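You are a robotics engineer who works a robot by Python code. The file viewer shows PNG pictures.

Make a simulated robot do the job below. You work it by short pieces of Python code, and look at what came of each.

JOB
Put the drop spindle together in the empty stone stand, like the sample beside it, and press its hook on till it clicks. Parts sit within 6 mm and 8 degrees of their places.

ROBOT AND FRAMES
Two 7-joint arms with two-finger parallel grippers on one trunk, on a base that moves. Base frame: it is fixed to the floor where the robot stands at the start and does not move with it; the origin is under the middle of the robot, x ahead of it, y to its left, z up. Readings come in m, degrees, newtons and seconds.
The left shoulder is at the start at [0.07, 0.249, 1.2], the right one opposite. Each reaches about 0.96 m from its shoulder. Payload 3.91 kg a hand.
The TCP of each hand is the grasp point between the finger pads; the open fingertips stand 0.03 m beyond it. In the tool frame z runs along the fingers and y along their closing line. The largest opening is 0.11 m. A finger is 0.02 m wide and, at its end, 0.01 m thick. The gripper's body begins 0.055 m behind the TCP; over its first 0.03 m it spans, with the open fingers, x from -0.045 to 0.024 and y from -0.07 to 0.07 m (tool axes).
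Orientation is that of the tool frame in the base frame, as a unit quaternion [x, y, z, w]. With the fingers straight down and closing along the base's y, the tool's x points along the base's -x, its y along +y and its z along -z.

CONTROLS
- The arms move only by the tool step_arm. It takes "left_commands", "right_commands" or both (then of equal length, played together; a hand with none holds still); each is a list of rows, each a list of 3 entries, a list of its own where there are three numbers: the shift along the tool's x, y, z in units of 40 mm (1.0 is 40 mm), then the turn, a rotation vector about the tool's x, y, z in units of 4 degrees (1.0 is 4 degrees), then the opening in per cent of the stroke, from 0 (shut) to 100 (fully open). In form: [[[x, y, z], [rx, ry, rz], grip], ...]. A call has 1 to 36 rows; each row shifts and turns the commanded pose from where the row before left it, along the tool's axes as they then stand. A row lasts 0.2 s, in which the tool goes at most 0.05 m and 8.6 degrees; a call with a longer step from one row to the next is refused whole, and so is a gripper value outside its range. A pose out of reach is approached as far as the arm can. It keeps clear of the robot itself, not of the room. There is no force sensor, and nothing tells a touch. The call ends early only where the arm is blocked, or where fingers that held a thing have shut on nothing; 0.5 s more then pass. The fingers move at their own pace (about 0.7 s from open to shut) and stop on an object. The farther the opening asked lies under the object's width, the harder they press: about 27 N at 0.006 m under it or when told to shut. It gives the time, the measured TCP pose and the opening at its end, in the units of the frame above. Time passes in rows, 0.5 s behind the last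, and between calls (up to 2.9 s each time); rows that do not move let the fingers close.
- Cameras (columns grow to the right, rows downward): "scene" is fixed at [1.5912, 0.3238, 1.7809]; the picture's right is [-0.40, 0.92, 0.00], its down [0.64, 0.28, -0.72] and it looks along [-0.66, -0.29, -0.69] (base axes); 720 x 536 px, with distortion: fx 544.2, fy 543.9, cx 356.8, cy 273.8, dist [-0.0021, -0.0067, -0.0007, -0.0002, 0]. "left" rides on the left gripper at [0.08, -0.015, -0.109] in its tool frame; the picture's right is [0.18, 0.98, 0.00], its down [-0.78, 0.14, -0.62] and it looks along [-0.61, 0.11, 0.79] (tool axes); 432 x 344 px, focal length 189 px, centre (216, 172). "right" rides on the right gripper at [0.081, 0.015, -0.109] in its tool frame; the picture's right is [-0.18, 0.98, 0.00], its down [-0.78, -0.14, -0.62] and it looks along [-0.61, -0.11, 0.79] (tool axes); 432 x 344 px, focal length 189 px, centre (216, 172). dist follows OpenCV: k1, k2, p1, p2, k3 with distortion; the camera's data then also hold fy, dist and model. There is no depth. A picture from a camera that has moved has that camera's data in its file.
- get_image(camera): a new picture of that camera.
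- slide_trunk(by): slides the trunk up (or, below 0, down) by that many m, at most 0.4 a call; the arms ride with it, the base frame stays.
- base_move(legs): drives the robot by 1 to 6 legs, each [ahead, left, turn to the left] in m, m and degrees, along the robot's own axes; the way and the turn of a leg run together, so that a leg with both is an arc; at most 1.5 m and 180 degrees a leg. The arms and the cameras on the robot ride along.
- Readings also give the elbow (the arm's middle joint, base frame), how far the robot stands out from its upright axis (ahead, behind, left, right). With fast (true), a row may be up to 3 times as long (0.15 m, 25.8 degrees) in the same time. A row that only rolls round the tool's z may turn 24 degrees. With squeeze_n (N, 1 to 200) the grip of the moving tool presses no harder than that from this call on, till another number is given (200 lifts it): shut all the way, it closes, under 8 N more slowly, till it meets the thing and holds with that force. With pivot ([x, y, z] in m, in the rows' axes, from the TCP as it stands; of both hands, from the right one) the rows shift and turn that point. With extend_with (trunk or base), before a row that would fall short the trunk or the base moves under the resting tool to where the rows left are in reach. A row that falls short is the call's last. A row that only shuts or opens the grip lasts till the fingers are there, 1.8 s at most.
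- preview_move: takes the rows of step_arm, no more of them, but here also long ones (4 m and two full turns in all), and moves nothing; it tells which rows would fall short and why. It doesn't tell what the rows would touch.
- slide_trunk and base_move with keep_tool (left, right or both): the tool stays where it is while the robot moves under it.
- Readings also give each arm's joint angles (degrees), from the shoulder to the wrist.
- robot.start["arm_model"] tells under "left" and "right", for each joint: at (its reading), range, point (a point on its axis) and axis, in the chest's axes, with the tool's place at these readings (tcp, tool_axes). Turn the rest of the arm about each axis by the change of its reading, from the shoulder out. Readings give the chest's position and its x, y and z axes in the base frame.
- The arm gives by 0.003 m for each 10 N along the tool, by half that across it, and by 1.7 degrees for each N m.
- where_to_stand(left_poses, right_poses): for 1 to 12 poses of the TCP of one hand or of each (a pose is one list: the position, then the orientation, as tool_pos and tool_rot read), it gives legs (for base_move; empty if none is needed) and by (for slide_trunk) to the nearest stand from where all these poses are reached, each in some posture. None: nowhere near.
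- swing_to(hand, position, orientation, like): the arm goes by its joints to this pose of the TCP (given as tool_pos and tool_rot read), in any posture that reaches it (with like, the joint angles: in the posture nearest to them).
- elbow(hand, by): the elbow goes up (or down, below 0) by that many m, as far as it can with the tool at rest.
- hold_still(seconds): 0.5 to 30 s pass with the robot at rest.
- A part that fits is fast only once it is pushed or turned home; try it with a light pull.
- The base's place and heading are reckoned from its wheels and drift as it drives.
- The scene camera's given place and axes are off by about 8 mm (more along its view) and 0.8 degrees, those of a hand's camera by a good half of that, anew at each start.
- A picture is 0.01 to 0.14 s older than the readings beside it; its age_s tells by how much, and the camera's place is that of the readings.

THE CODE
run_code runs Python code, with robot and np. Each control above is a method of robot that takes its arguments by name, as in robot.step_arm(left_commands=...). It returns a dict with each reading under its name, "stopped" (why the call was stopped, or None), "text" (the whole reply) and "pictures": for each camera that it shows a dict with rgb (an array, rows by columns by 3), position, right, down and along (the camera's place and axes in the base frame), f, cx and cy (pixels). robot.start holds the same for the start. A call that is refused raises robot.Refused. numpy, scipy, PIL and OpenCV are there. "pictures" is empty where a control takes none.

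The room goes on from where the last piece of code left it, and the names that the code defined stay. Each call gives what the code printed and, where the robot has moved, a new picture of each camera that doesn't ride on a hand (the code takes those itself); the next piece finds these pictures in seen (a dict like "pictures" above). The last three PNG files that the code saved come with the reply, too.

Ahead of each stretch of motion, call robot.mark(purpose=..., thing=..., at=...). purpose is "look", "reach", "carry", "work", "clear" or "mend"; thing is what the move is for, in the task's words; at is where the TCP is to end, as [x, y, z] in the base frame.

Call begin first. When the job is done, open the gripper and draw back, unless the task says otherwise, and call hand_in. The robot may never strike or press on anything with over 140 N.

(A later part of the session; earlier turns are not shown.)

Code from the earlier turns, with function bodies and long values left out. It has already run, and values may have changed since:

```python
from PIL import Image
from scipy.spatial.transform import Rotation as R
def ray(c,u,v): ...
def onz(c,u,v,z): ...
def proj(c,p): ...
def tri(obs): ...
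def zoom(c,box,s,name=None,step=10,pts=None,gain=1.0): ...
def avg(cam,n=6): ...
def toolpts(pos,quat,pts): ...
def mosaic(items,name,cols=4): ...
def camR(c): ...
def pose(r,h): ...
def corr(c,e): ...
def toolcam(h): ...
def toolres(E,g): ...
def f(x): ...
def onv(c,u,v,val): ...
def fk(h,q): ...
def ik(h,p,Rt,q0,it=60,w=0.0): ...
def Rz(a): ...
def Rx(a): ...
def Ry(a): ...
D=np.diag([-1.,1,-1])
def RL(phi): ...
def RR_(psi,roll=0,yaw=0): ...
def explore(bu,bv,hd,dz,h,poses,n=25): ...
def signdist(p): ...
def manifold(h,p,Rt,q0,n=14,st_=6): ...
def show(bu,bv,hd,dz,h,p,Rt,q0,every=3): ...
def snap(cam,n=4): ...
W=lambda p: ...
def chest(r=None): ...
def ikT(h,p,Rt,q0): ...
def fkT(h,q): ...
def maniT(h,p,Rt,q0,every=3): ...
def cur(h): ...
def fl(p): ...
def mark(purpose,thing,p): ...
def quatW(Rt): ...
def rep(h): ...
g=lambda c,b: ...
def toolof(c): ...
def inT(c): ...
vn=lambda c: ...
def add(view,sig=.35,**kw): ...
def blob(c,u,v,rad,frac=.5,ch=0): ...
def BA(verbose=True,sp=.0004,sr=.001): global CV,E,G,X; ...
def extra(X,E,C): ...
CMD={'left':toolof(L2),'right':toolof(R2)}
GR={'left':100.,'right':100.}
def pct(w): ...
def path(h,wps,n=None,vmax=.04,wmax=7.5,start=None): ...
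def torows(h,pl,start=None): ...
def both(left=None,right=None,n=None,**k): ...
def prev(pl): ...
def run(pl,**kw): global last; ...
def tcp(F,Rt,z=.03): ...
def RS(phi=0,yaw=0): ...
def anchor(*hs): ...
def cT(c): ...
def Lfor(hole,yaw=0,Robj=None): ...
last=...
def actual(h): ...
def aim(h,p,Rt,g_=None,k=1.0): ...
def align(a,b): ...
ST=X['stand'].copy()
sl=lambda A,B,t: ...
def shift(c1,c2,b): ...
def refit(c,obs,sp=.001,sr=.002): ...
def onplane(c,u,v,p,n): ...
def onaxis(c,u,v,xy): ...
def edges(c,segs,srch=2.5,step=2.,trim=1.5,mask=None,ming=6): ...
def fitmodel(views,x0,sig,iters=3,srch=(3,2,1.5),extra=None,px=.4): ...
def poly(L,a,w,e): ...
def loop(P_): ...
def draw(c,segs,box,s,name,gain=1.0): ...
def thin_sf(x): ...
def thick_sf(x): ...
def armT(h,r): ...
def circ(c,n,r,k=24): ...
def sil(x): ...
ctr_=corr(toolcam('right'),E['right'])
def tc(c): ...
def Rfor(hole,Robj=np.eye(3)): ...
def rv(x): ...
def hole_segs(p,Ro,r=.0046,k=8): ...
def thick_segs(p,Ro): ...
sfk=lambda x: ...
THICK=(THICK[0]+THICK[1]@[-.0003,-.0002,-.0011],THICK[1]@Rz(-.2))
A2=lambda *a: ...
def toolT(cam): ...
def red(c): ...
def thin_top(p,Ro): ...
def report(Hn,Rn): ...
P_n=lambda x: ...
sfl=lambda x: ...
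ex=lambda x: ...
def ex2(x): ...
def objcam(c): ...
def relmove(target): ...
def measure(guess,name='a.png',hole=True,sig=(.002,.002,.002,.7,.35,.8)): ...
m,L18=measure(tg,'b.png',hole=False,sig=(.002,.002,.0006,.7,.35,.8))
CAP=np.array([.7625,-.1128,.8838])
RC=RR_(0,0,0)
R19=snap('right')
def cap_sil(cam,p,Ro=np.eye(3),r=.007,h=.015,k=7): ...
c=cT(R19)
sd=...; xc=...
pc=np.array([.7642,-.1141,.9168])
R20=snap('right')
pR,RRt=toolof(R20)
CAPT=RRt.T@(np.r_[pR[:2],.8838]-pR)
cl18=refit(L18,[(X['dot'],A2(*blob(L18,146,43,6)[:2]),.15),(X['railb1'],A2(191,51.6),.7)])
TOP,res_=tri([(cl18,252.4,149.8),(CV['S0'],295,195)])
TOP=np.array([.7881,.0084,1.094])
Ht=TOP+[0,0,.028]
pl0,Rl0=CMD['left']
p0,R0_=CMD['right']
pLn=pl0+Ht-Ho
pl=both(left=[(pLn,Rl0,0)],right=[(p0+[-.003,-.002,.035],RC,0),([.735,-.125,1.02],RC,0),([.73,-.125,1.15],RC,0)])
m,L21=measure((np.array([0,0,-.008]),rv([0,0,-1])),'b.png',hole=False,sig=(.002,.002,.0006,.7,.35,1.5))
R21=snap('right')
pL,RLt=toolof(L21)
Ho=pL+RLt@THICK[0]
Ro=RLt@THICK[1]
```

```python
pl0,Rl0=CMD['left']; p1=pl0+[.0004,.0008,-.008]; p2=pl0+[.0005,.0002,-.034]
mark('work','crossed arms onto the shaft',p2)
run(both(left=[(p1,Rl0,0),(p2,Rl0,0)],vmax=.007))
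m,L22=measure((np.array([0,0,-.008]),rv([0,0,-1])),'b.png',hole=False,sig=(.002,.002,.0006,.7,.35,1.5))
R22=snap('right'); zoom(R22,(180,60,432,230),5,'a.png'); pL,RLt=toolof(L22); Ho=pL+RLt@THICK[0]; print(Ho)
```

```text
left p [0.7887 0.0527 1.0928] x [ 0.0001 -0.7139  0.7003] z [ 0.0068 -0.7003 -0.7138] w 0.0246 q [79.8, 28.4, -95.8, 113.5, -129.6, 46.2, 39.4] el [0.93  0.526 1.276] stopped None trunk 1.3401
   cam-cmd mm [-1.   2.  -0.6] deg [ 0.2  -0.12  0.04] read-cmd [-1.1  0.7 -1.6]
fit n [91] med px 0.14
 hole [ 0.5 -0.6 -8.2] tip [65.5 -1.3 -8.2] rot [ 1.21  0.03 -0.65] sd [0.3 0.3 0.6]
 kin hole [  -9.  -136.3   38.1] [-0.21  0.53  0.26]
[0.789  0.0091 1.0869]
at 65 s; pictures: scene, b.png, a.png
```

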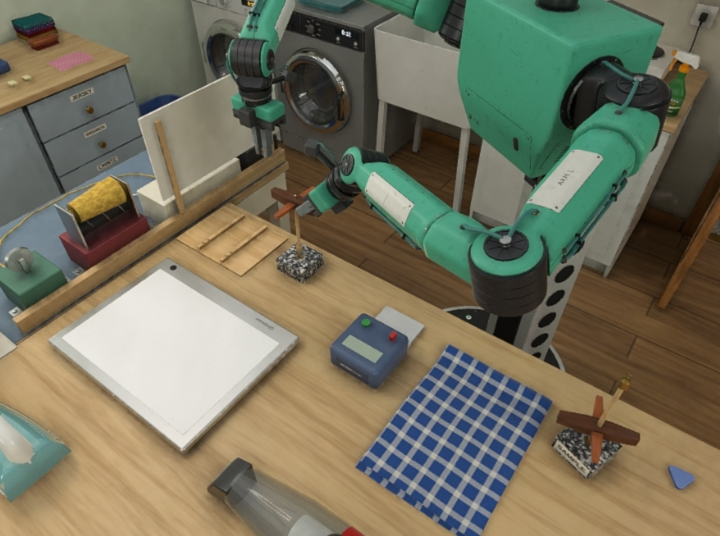

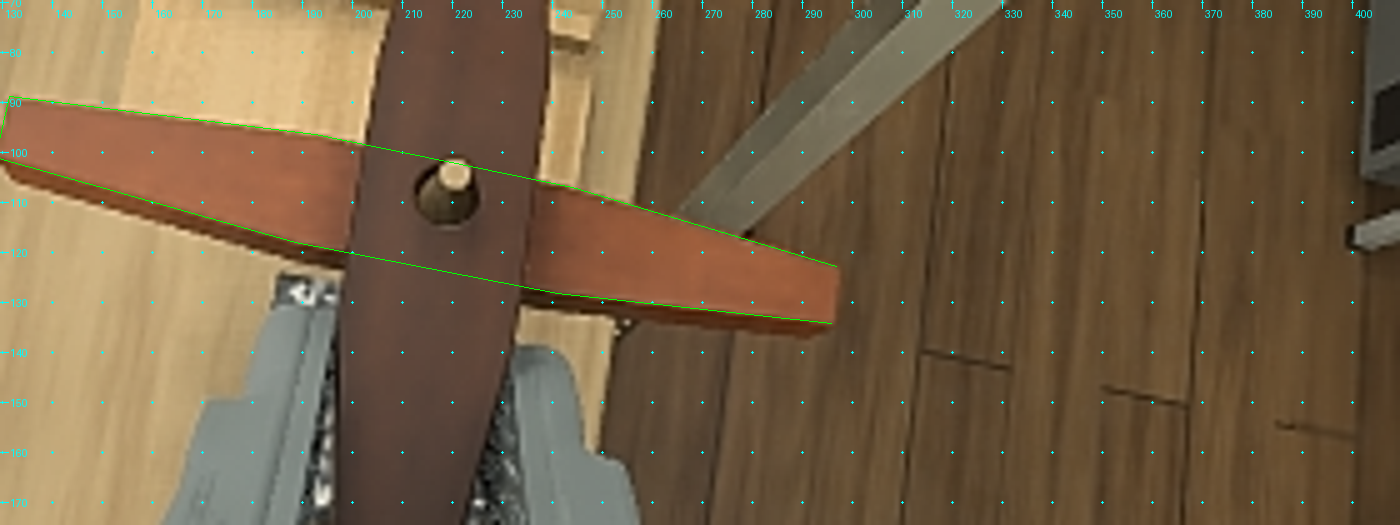

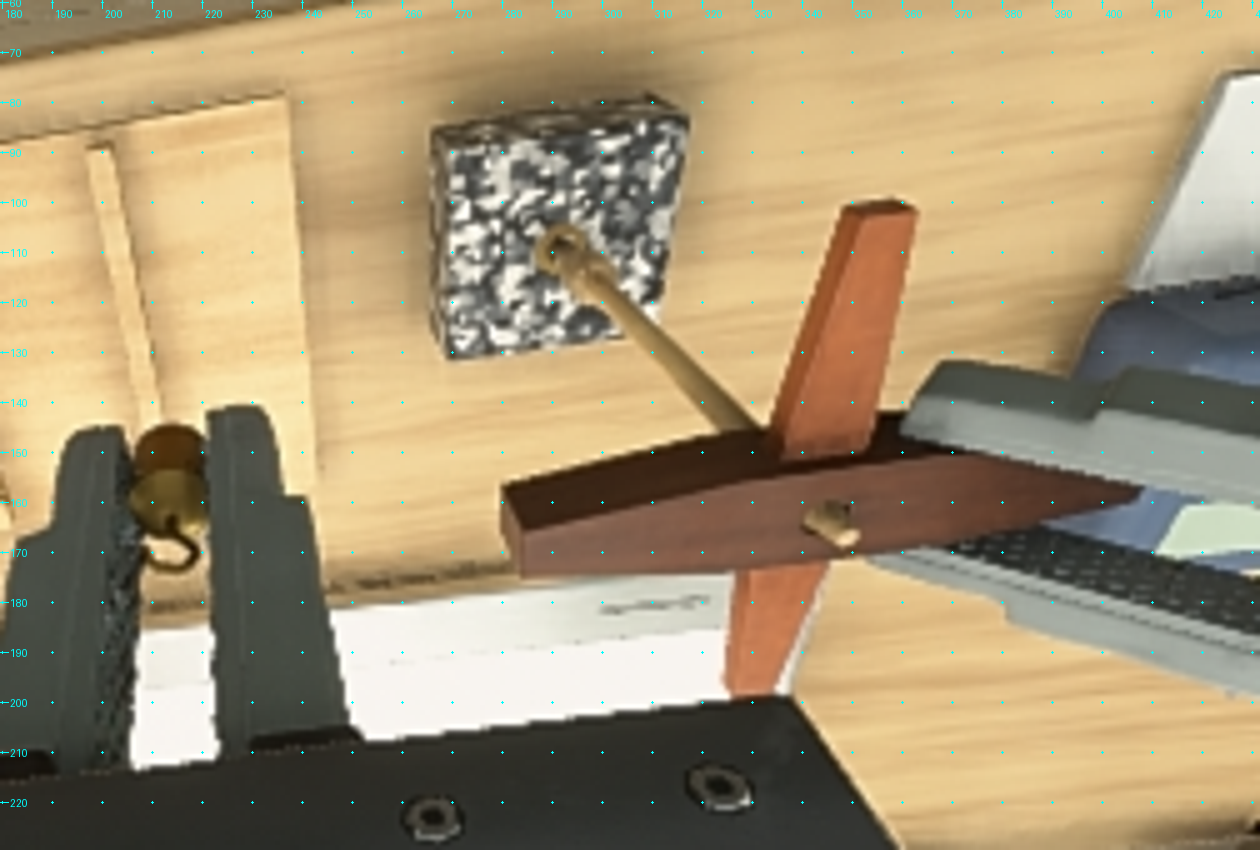

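```python
pl0,Rl0=CMD['left']; Hc=pl0+Rl0@THICK[0]; off=np.array([.7886,.0087,1.0875])-Hc; print(off)
He=np.array([.7887,.0040,.9695])-off; Re=Rz(15)@Rx(-.3)@Rl0
N=11; w=np.minimum(1,np.minimum((np.arange(N)+1)/2,(N-np.arange(N))/4)); ts=np.cumsum(w)/w.sum()
rows=[(Hc+t*(He-Hc)-sl(Rl0,Re,t)@THICK[0],sl(Rl0,Re,t),0) for t in ts]
mark('work','crossed arms onto the shaft',rows[-1][0])
if prev(dict(left=rows)): run(dict(left=rows))
L23=snap('left');R23=snap('right');S23=snap('scene'); pL,RLt=toolof(L23); print(pL+RLt@THICK[0])
draw(objcam(L23),thick_segs(np.zeros(3),np.eye(3)),np.array((100,0,340,230)),5,'b.png'); zoom(R23,(230,60,400,190),7,'a.png')
```

```text
[-0.0013  0.0016 -0.0002]
preview 11 every row is in reach
left p [0.7764 0.0481 0.9761] x [ 0.1831 -0.6861  0.7041] z [ 0.1944 -0.6768 -0.71  ] w 0.0246 q [62.7, 23.4, -95.3, 108.1, -156.6, 54.3, 58.2] el [0.894 0.507 1.167] stopped None trunk 1.3387
   cam-cmd mm [-0.7  1.5 -0.5] deg [ 0.23 -0.22  0.09] read-cmd [-1.9  2.4 -0.1]
[0.7894 0.0039 0.9691]
at 67 s; pictures: scene, b.png, a.png
```

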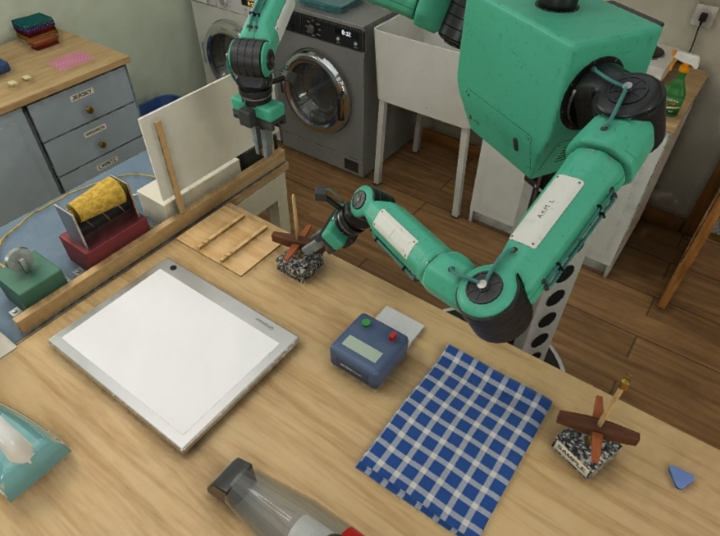

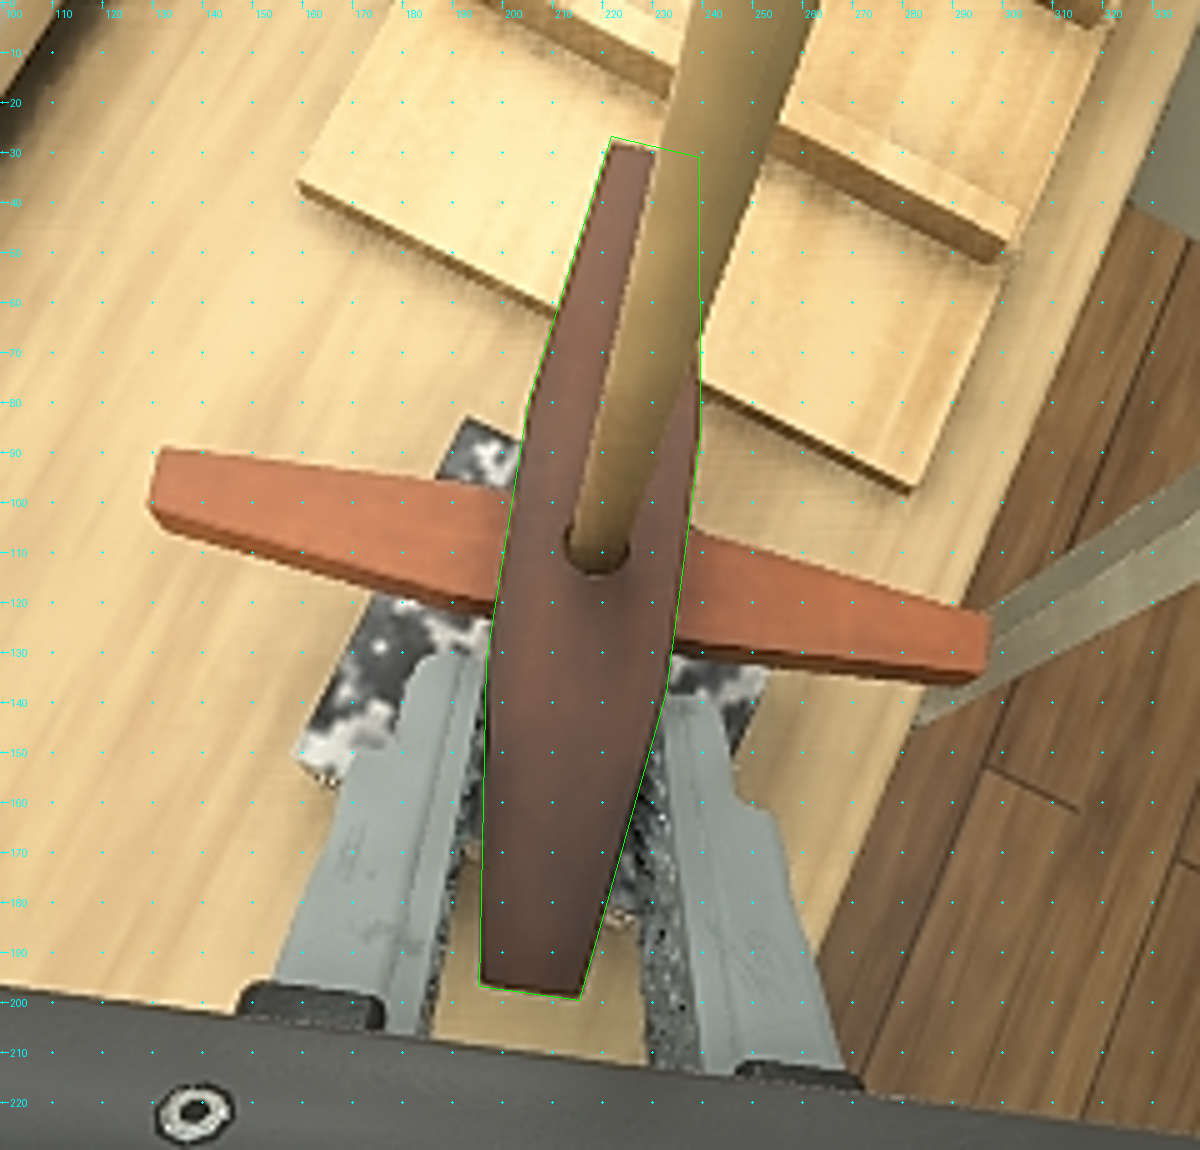

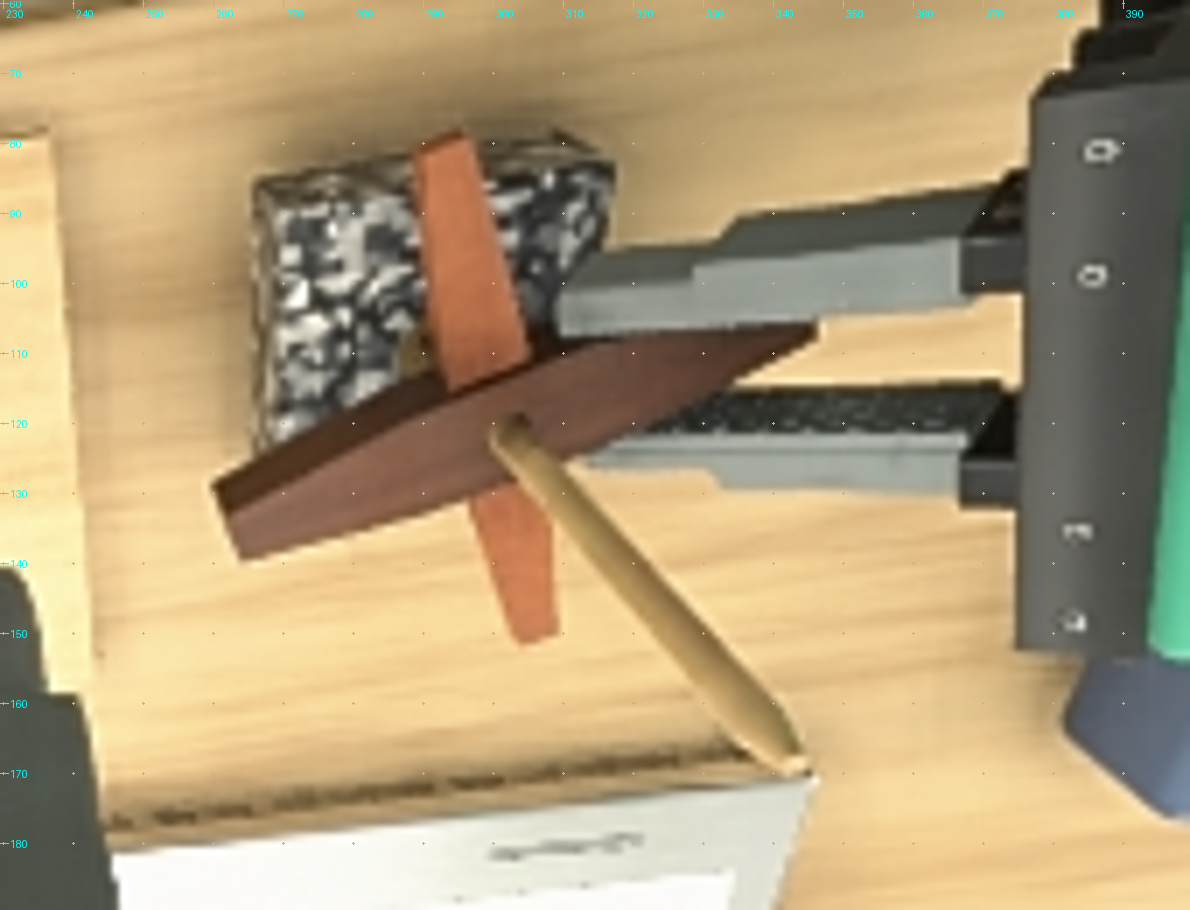

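```python
pl0,Rl0=CMD['left']; rel=[(pl0-[0,0,.001],Rl0,0),(pl0-[0,0,.001],Rl0,pct(.05))]; GR['left']=pct(.05)
pe=np.array([.785,.105,1.05]); Re=RL(80)
pl=dict(left=rel+path('left',[(pl0-.045*Rl0[:,2],sl(Rl0,Re,.15),None),(pe,Re,None)],start=rel[-1][:2]))
q=np.array(last['left_joint angles'])
for p,Rt,g_ in pl['left']:
    q,e_=ikT('left',p,Rt,q); pts=fkT('left',q)[2]; print(np.round(p+.03*Rt[:,2],3),np.round(q),np.round(pts[3],2),np.round(pts[5],2))
ok=prev(pl)
```

```text
[0.784 0.025 0.954] [  63.   23.  -95.  107. -156.   54.   58.] [0.9  0.51 1.16] [0.74 0.18 1.11]
[0.784 0.025 0.954] [  63.   23.  -95.  107. -156.   54.   58.] [0.9  0.51 1.16] [0.74 0.18 1.11]
[0.78  0.035 0.966] [  63.   25.  -95.  110. -158.   53.   58.] [0.9  0.52 1.17] [0.74 0.19 1.12]
[0.775 0.052 0.986] [  62.   28.  -94.  115. -160.   52.   59.] [0.9  0.54 1.17] [0.74 0.22 1.13]
[0.774 0.06  1.002] [  57.   32.  -89.  117. -164.   48.   56.] [0.89 0.58 1.15] [0.74 0.24 1.13]
[0.774 0.067 1.017] [  45.   34.  -76.  119. -164.   44.   42.] [0.86 0.61 1.1 ] [0.75 0.26 1.12]
[0.775 0.072 1.029] [  39.   35.  -70.  120. -164.   36.   36.] [0.84 0.63 1.08] [0.76 0.27 1.11]
[0.778 0.075 1.038] [  36.   36.  -68.  119. -164.   28.   33.] [0.83 0.65 1.07] [0.77 0.28 1.1 ]
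[0.782 0.075 1.043] [  35.   37.  -67.  117. -164.   20.   31.] [0.82 0.66 1.07] [0.78 0.29 1.09]
[0.785 0.075 1.045] [  34.   38.  -67.  116. -164.   16.   30.] [0.82 0.66 1.07] [0.79 0.29 1.08]
preview 10 every row is in reach
at 67 s; pictures: scene
```

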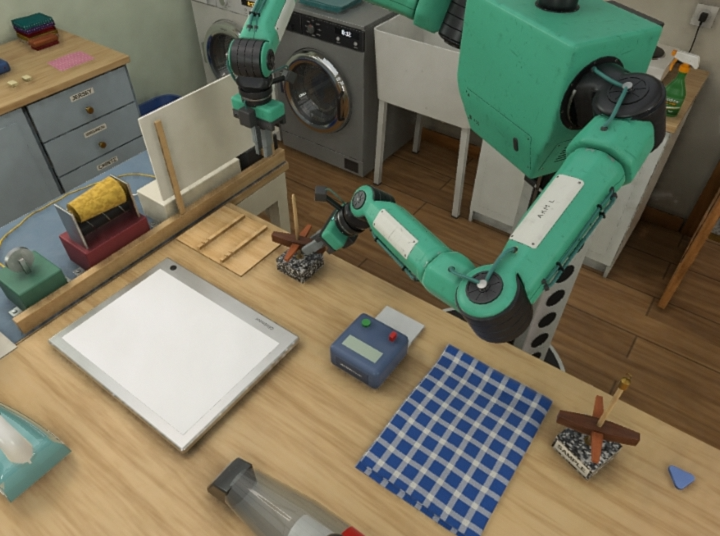

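```python
def sampdist(P_): return np.min([np.linalg.norm(P_-[.869,.721,z],axis=-1) for z in np.linspace(.95,1.115,8)])
pe=np.array([.85,.10,1.10]); Re=Rz(-10)@RL(47)
pl=dict(left=rel+path('left',[(pl0+[-.003,.011,.035],Rl0,None),(pe,Re,None)],start=rel[-1][:2]))
q=np.array(last['left_joint angles'])
for p,Rt,g_ in pl['left']:
    q,e_=ikT('left',p,Rt,q); pts=fkT('left',q)[2]; print(np.round(p+.03*Rt[:,2],3),np.round(q),np.round(pts[3],2),round(sampdist(np.linspace(pts[1],pts[3],10)),3))
ok=prev(pl)
```

```text
[0.784 0.025 0.954] [  63.   23.  -95.  107. -156.   54.   58.] [0.9  0.51 1.16] 0.219
[0.784 0.025 0.954] [  63.   23.  -95.  107. -156.   54.   58.] [0.9  0.51 1.16] 0.219
[0.782 0.03  0.97 ] [  64.   23.  -95.  109. -155.   55.   58.] [0.9  0.51 1.17] 0.219
[0.781 0.039 0.997] [  67.   25.  -94.  113. -152.   56.   56.] [0.91 0.52 1.19] 0.218
[0.788 0.05  1.028] [  72.   29.  -95.  115. -142.   49.   48.] [0.93 0.54 1.22] 0.216
[0.808 0.063 1.055] [  79.   34.  -98.  114. -129.   40.   35.] [0.94 0.57 1.27] 0.225
[0.832 0.073 1.072] [  85.   37. -102.  112. -113.   32.   19.] [0.94 0.58 1.3 ] 0.24
[0.846 0.078 1.08 ] [  88.   38. -104.  110. -103.   30.    8.] [0.94 0.59 1.32] 0.247
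preview 8 every row is in reach
at 67 s; pictures: scene
```

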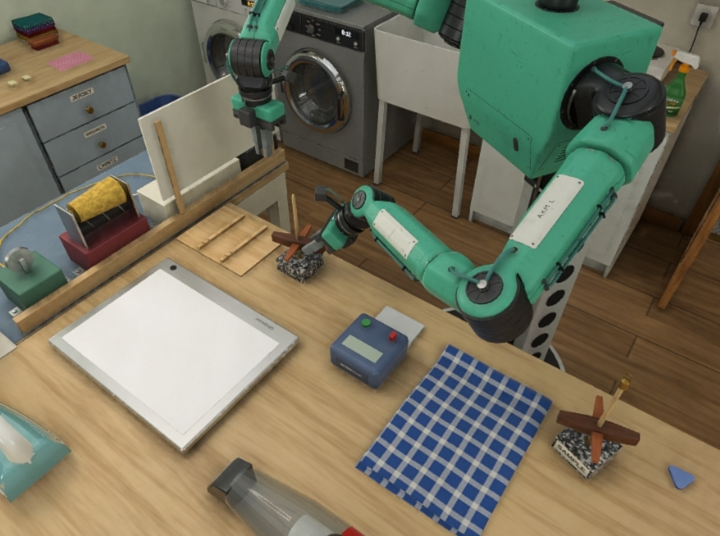

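```python
mark('clear','crossed arms of the spindle',pe); run(pl)
L24=snap('left');R24=snap('right');S24=snap('scene',8)
zoom(L24,(170,0,370,170),6,'b.png'); zoom(R24,(230,60,400,190),7,'a.png'); zoom(S24,(265,180,335,285),10,'c.png',step=5)
```

```text
left p [0.8487 0.1005 1.1001] x [-0.1211 -0.6738  0.7289] z [-0.1234 -0.7184 -0.6846] w 0.0497 q [87.0, 38.3, -103.8, 110.7, -105.4, 29.7, 9.3] el [0.938 0.59  1.323] stopped None trunk 1.3446
   cam-cmd mm [-2.9  0.2  0.4] deg [ 0.09 -0.27  0.16] read-cmd [-1.3  0.5  0.1]
at 70 s; pictures: scene, b.png, a.png, c.png
```

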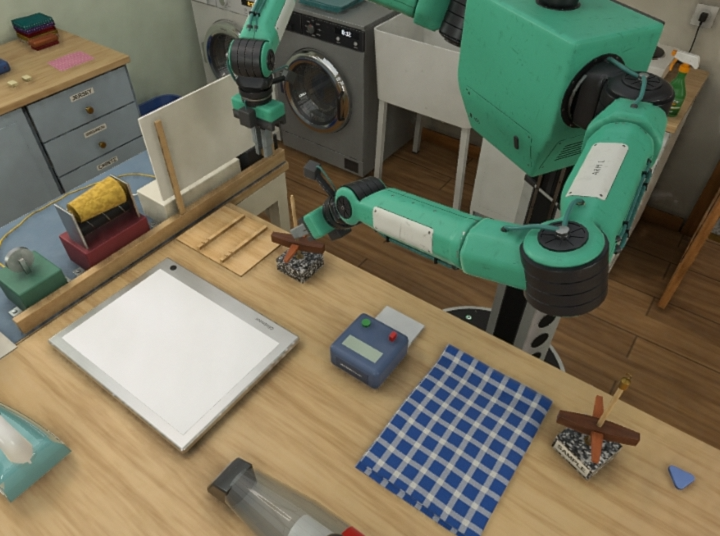

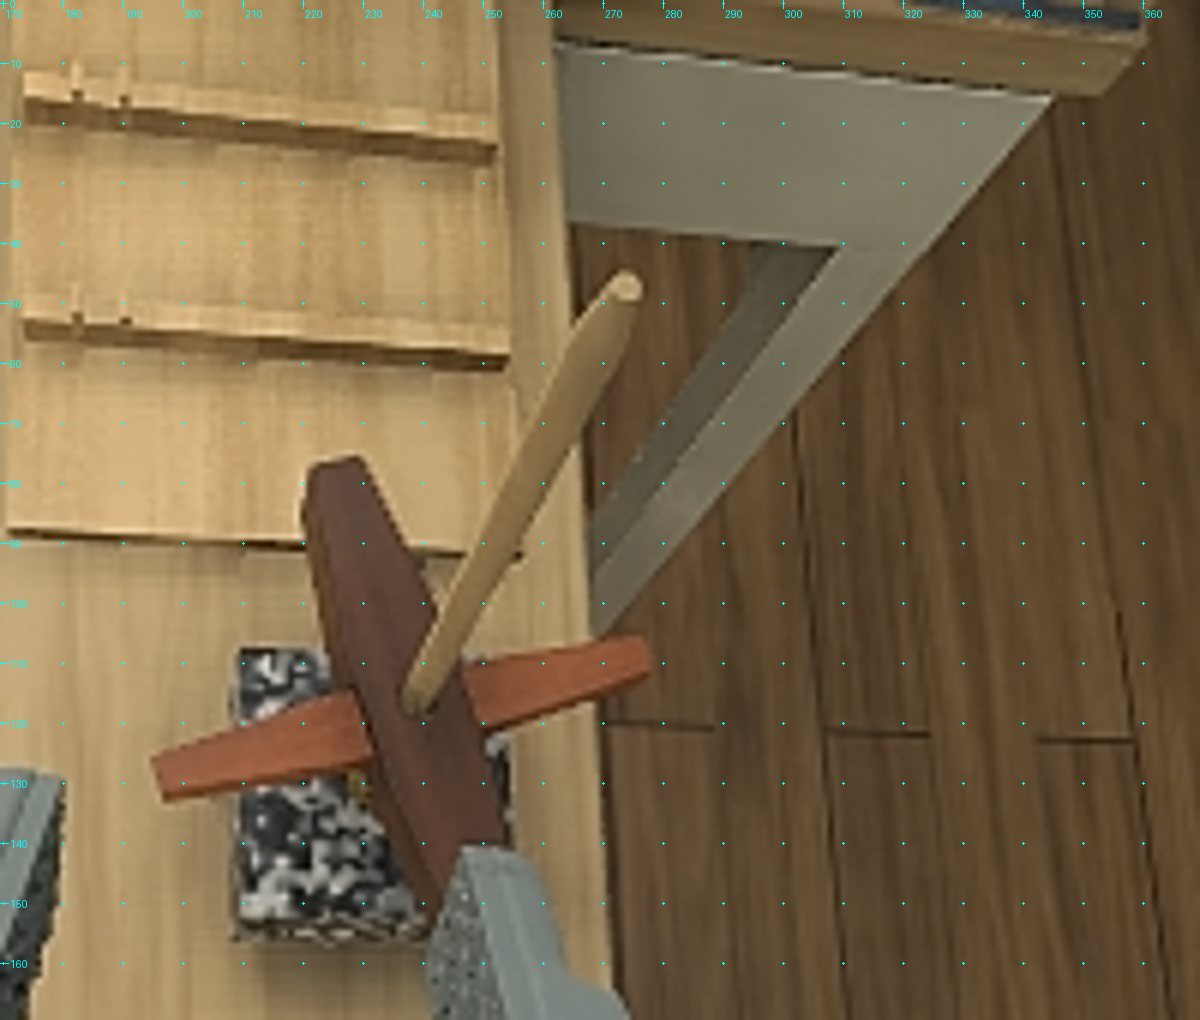

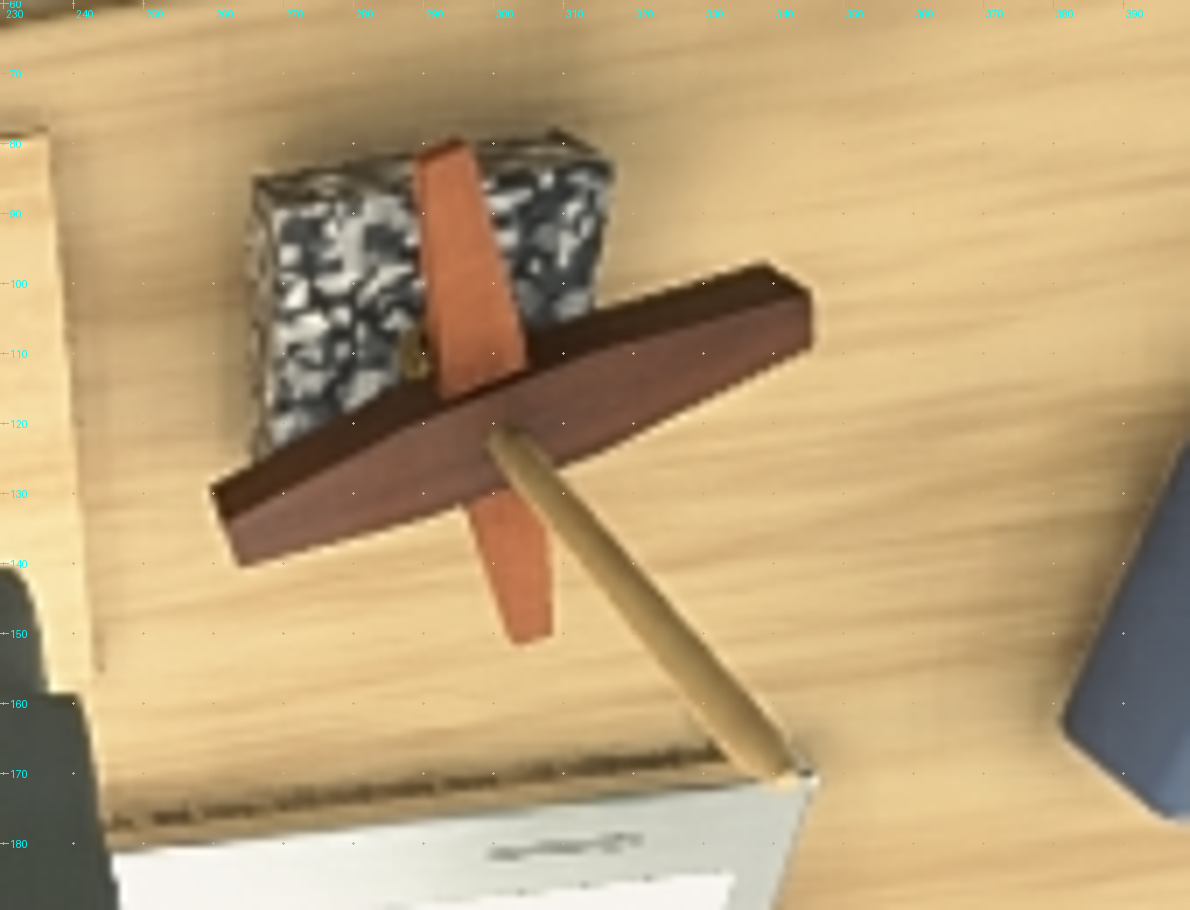

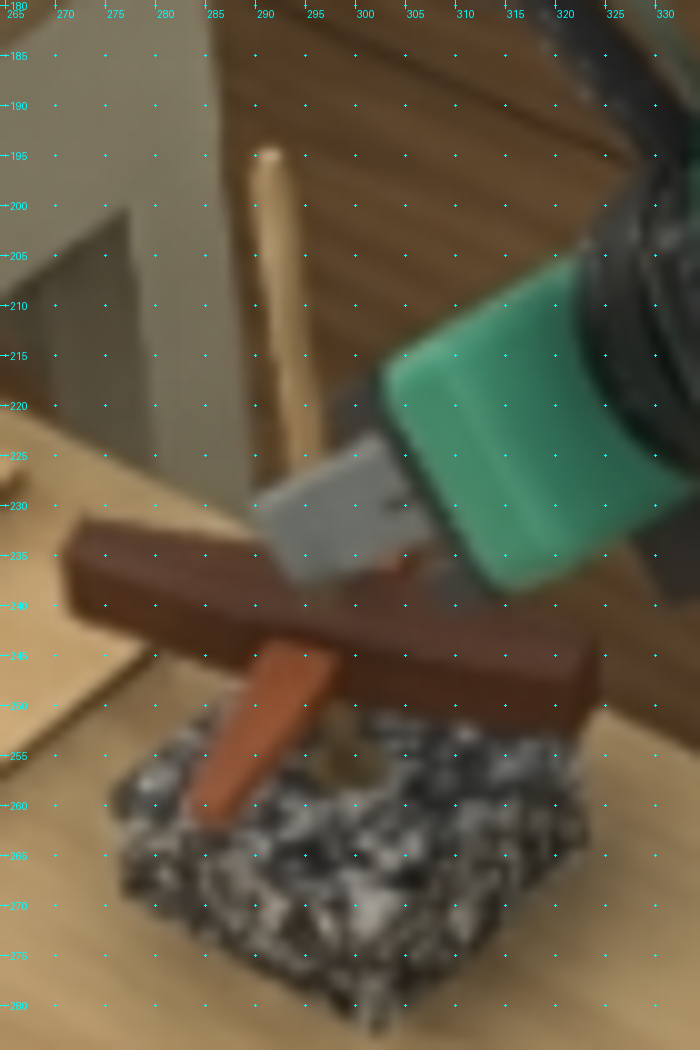

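```python
cL=refit(L24,[(X['trayA'],A2(256.7,91.7),.4),(X['trayB'],A2(170.3,87.3),.4),(X['st4'],A2(208.8,107.2),.4)])
cR=refit(R24,[(X['trayA'],A2(236.4,78.4),.4),(X['st2'],A2(317.3,82.7),.7)])
TOP,res_=tri([(cL,273.9,47.2),(cR,341.3,170.3),(CV['S0'],291.3,195)]); print(TOP,res_)
print('thick top',tri([(cL,238.8,116),(cR,302,123)]))
xc,sd=fitmodel([(tc(R24),lambda x:cap_sil(ctr_,x,D,r=.0073,k=4),lambda p:p[0]>219 or p[0]<207.5)],CAPT,[.001,.0005,.0004],srch=(1.5,1.2,1.2)); print(xc,sd)
CAPT=np.array([-.0005,-.0002,.032])
p0,R0_=CMD['right']; RC2=Ry(-.3)@RC
pa=TOP+[0,0,.012]-RC@CAPT+[-.0005,.0005,.001]
mark('carry','hook of the spindle',pa)
if max(res_)<1.5: run(both(right=[(pa,RC2,0)],vmax=.03))
L25=snap('left');R25=snap('right');S25=snap('scene',8)
zoom(L25,(230,0,350,90),10,'b.png',step=5); zoom(R25,(180,100,250,185),13,'a.png',step=5,gain=1.3,pts=[proj(ctr_,CAPT+[0,0,z]) for z in (0,.012,.05)]); zoom(S25,(265,160,335,225),14,'c.png',step=5)
```

```text
refit [-0.2  1.   0.8 -2.2 -0.1  0.1] [-0.1  0.9  0.8  0.9 -0.7 -0.9]
refit [ 1.3  0.2 -0.2 -0.2  1.9  0.7] [ 0.7  0.4  0.4 -0.4]
[0.7928 0.0031 1.0939] [0.7, 0.4, 1.1]
thick top (array([0.791 , 0.0053, 0.9705]), [0.5, 0.5])
fit n [12] med px 0.3
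[-0.0002 -0.0003  0.0322] [0.0003 0.0004 0.0004]
right p [0.792  0.0041 1.1383] x [-1.     -0.0044 -0.0016] z [ 0.0015  0.0042 -1.    ] w 0.0126 q [108.0, 27.4, -114.8, 101.5, 103.1, -71.2, 37.4] el [ 0.497 -0.196  1.447] stopped None trunk 1.3398
   cam-cmd mm [-0.7 -0.1 -0.7] deg [0.23 0.45 0.13] read-cmd [ 0.2  0.3 -0.6]
at 73 s; pictures: scene, b.png, a.png, c.png
```

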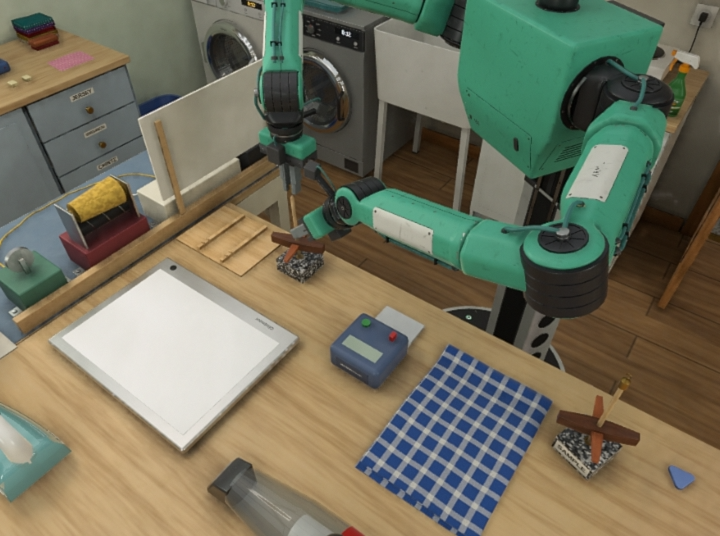

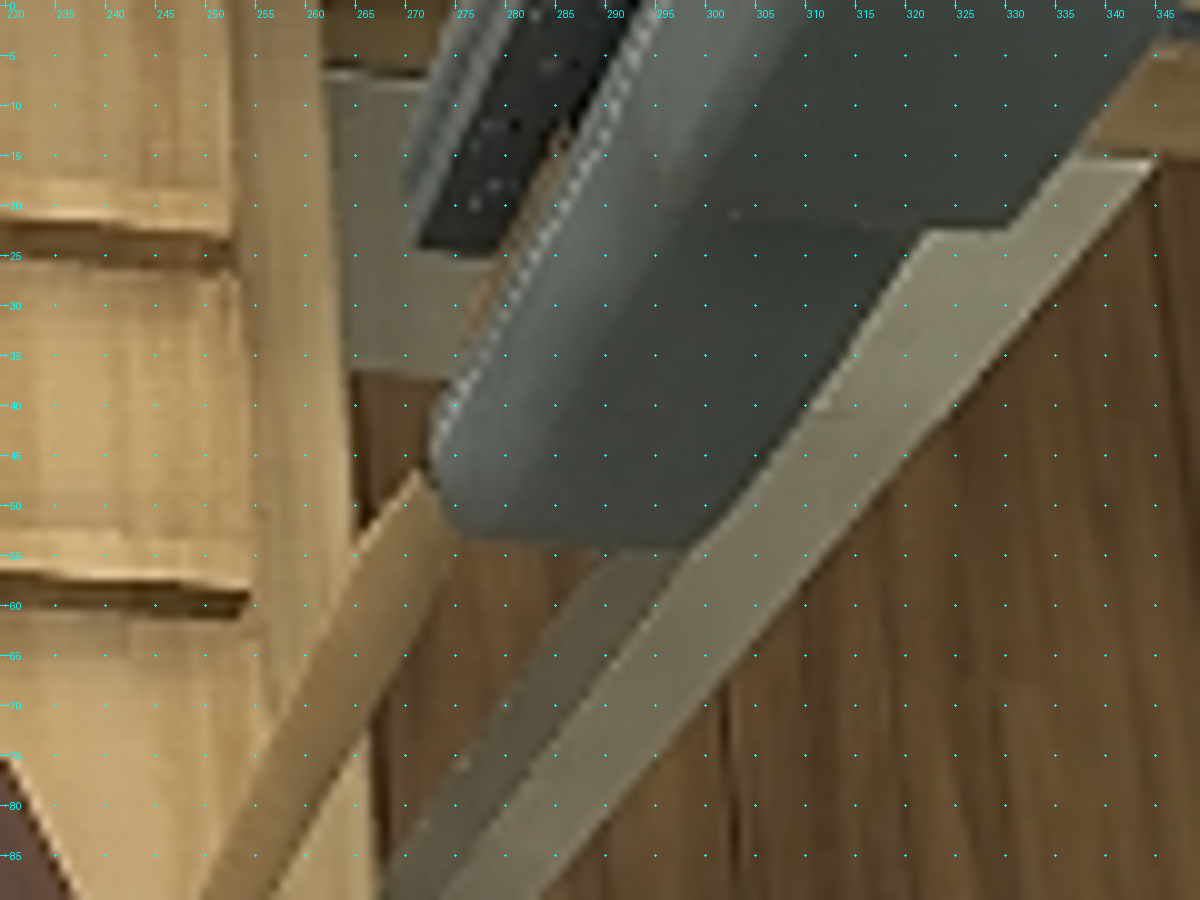

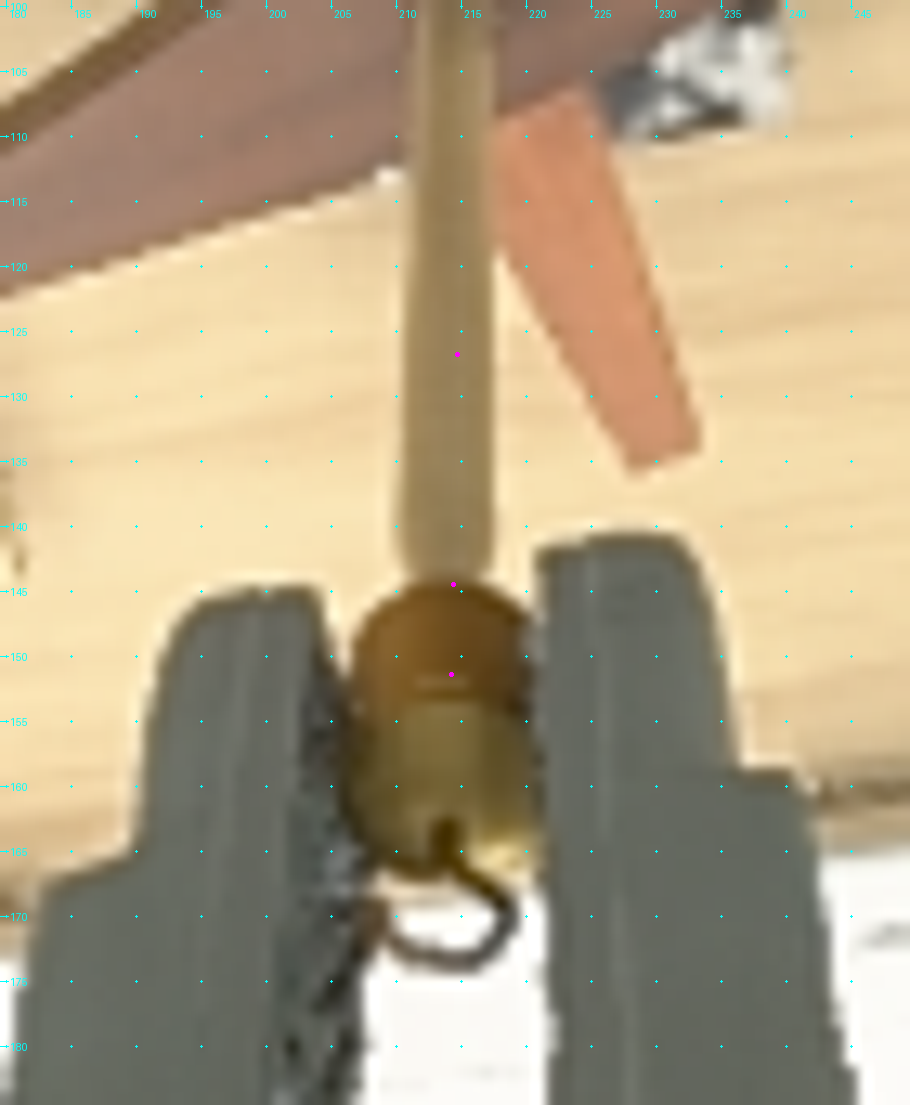

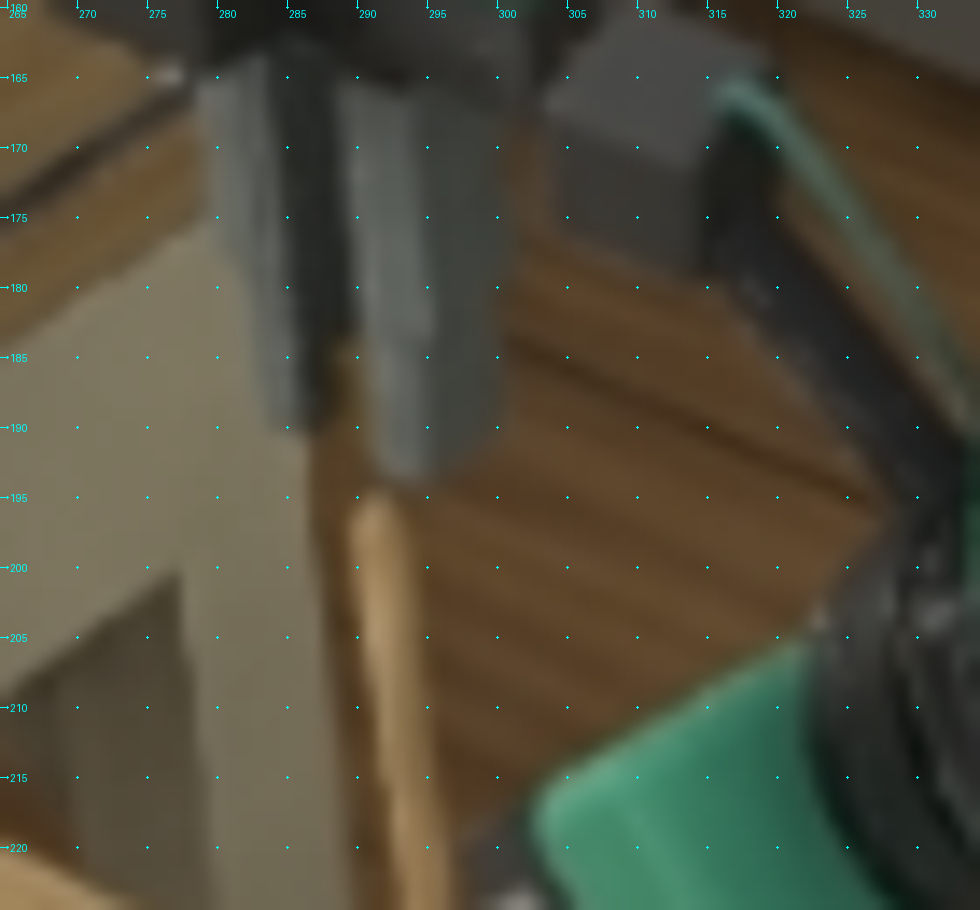

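```python
cL5=dict(cL); cL5['rgb']=L25['rgb']; print('shift',shift(L24,L25,(175,40,262,160)))
pR,RRt=toolof(R25); cb=pR+RRt@CAPT; print('cap bottom',cb,'top',TOP,proj(cL5,TOP))
fs=[s_ for y in (-.0063,.0063) for s_ in loop([pR+RRt@[a,y,b] for a,b in [(-.0098,.0293),(.0098,.0293),(.0098,0),(-.0098,0)]])]
draw(cL5,fs+cap_sil(cL5,cb)+[(cb,cb-[0,0,.04])],np.array((250,0,320,80)),13,'a.png',1.3)
fc=pR+RRt@[-.0098,-.0063,.0293]; print(onz(cL5,270.8,24.2,fc[2])-fc, onz(cL5,273.9,47.2,TOP[2])-TOP)
```

```text
shift [ 0.1783 -0.1603]
cap bottom [0.7915 0.0036 1.1061] top [0.7928 0.0031 1.0939] [273.6711  46.2029]
[0.0005 0.0018 0.    ] [-0.0001  0.0009  0.    ]
at 73 s; pictures: a.png
```

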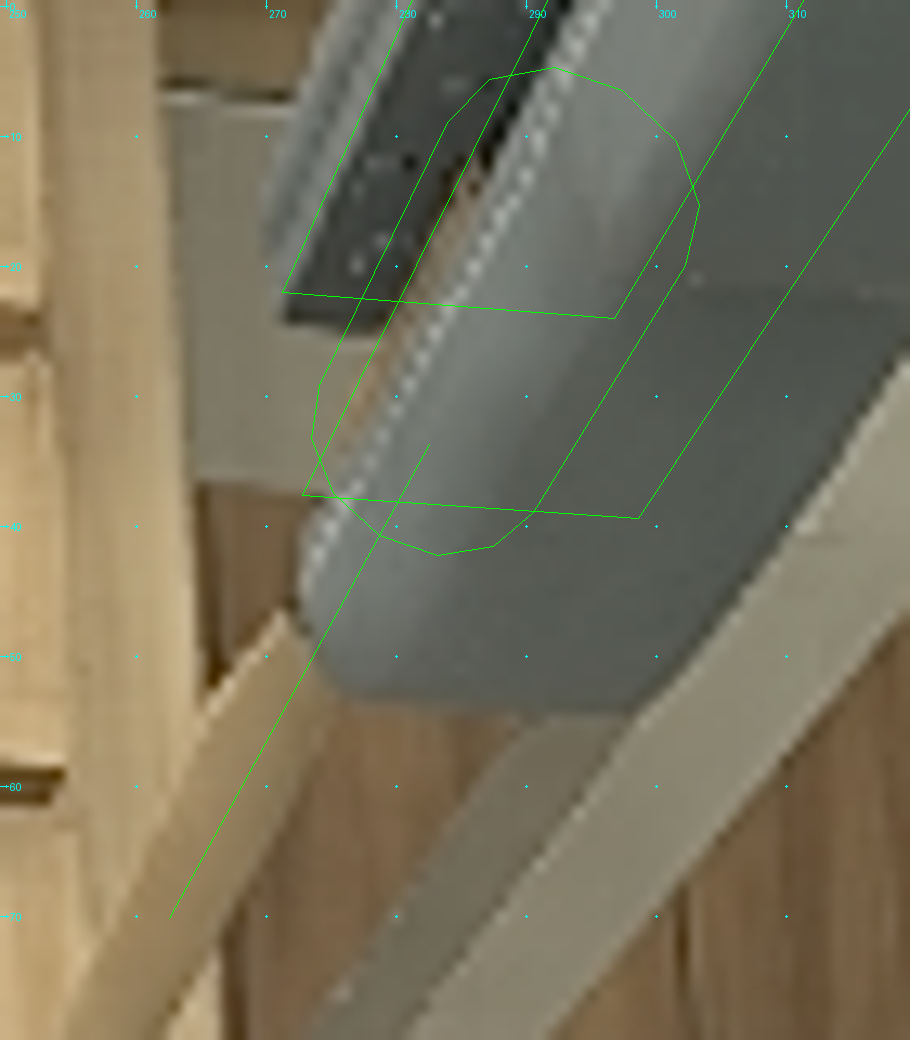

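```python
p0,R0_=CMD['right']; P25=p0.copy()
p1=p0+[.0012,-.0007,-.009]; p2=p0+[.0012,-.0007,-.017]; p3=p0+[-.001,-.0004,-.025]
mark('work','hook onto the shaft',p3)
run(both(right=[(p1,R0_,0),(p2,R0_,0),(p3,R0_,0)],vmax=.005))
def capcheck():
    Lx=snap('left');Rx_=snap('right'); pR,RRt=toolof(Rx_); print('cap bottom by readings',pR+RRt@CAPT, cur('right')[0][2]-.032)
    print('cap slip px',shift(R25,Rx_,(207,147,220,168)),'left img',shift(L24,Lx,(175,40,250,100)))
    a=zoom(Lx,(230,20,310,130),9,step=5,gain=1.2); b=zoom(Rx_,(190,75,240,185),9,step=5,gain=1.3)
    Image.fromarray(np.hstack([np.array(a),np.array(b)])).save('a.png'); return Lx,Rx_
L26,R26=capcheck()
```

```text
right p [0.7907 0.0044 1.1156] x [-1.     -0.0004 -0.0022] z [ 0.0022 -0.0018 -1.    ] w 0.0126 q [106.0, 27.2, -115.8, 101.6, 100.5, -69.5, 38.4] el [ 0.499 -0.194  1.436] stopped None trunk 1.3399
   cam-cmd mm [-1.   0.2  2. ] deg [-0.19  0.15  0.24] read-cmd [-0.1  1.   1.7]
cap bottom by readings [0.7904 0.0034 1.0839] 1.0836
cap slip px [-0.0717 -0.2082] left img [ 0.8309 -0.094 ]
at 75 s; pictures: scene, a.png
```

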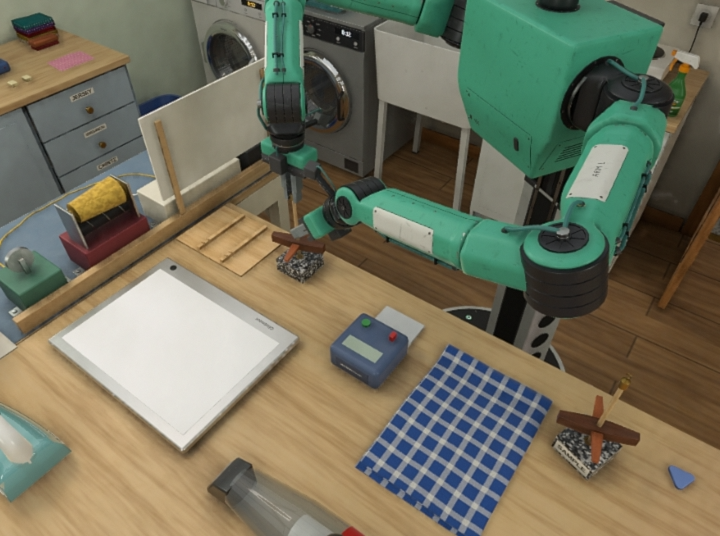

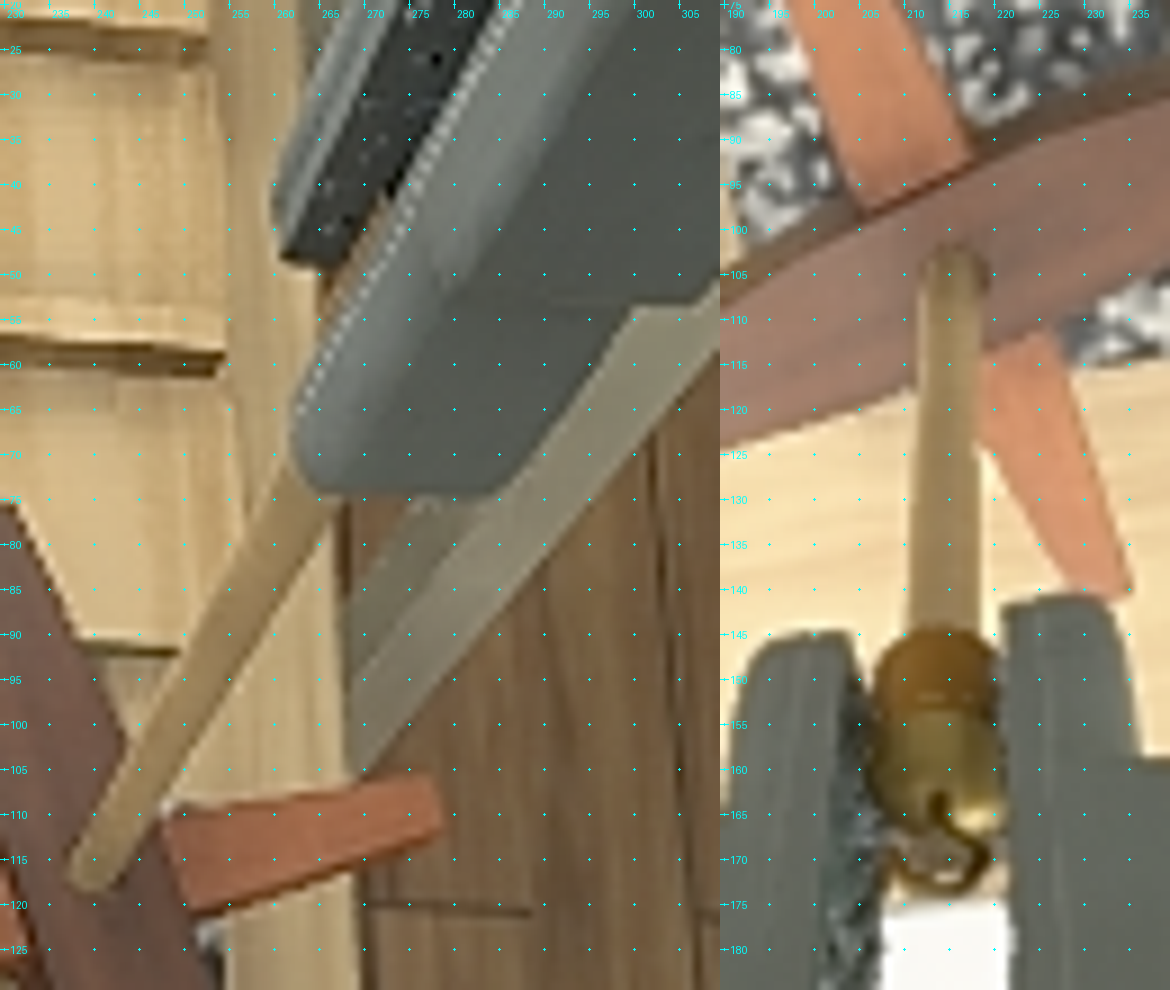

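```python
p0,R0_=CMD['right']; p3=p0+[-.0005,0,-.005]
mark('work','hook onto the shaft',p3)
run(both(right=[(p3,R0_,0)],n=4))
L27,R27=capcheck()
```

```text
right p [0.7908 0.0038 1.1143] x [-1.     -0.0004 -0.0022] z [ 0.0022 -0.0018 -1.    ] w 0.0126 q [105.8, 27.2, -115.7, 101.5, 100.4, -69.4, 38.5] el [ 0.498 -0.196  1.432] stopped None trunk 1.3405
   cam-cmd mm [-0.6  1.   4.4] deg [-0.1   0.04  0.16] read-cmd [0.6 0.4 5.4]
cap bottom by readings [0.7904 0.0041 1.0813] 1.0823
cap slip px [-0.2149 -0.2947] left img [ 0.8611 -0.1516]
at 76 s; pictures: scene, a.png
```

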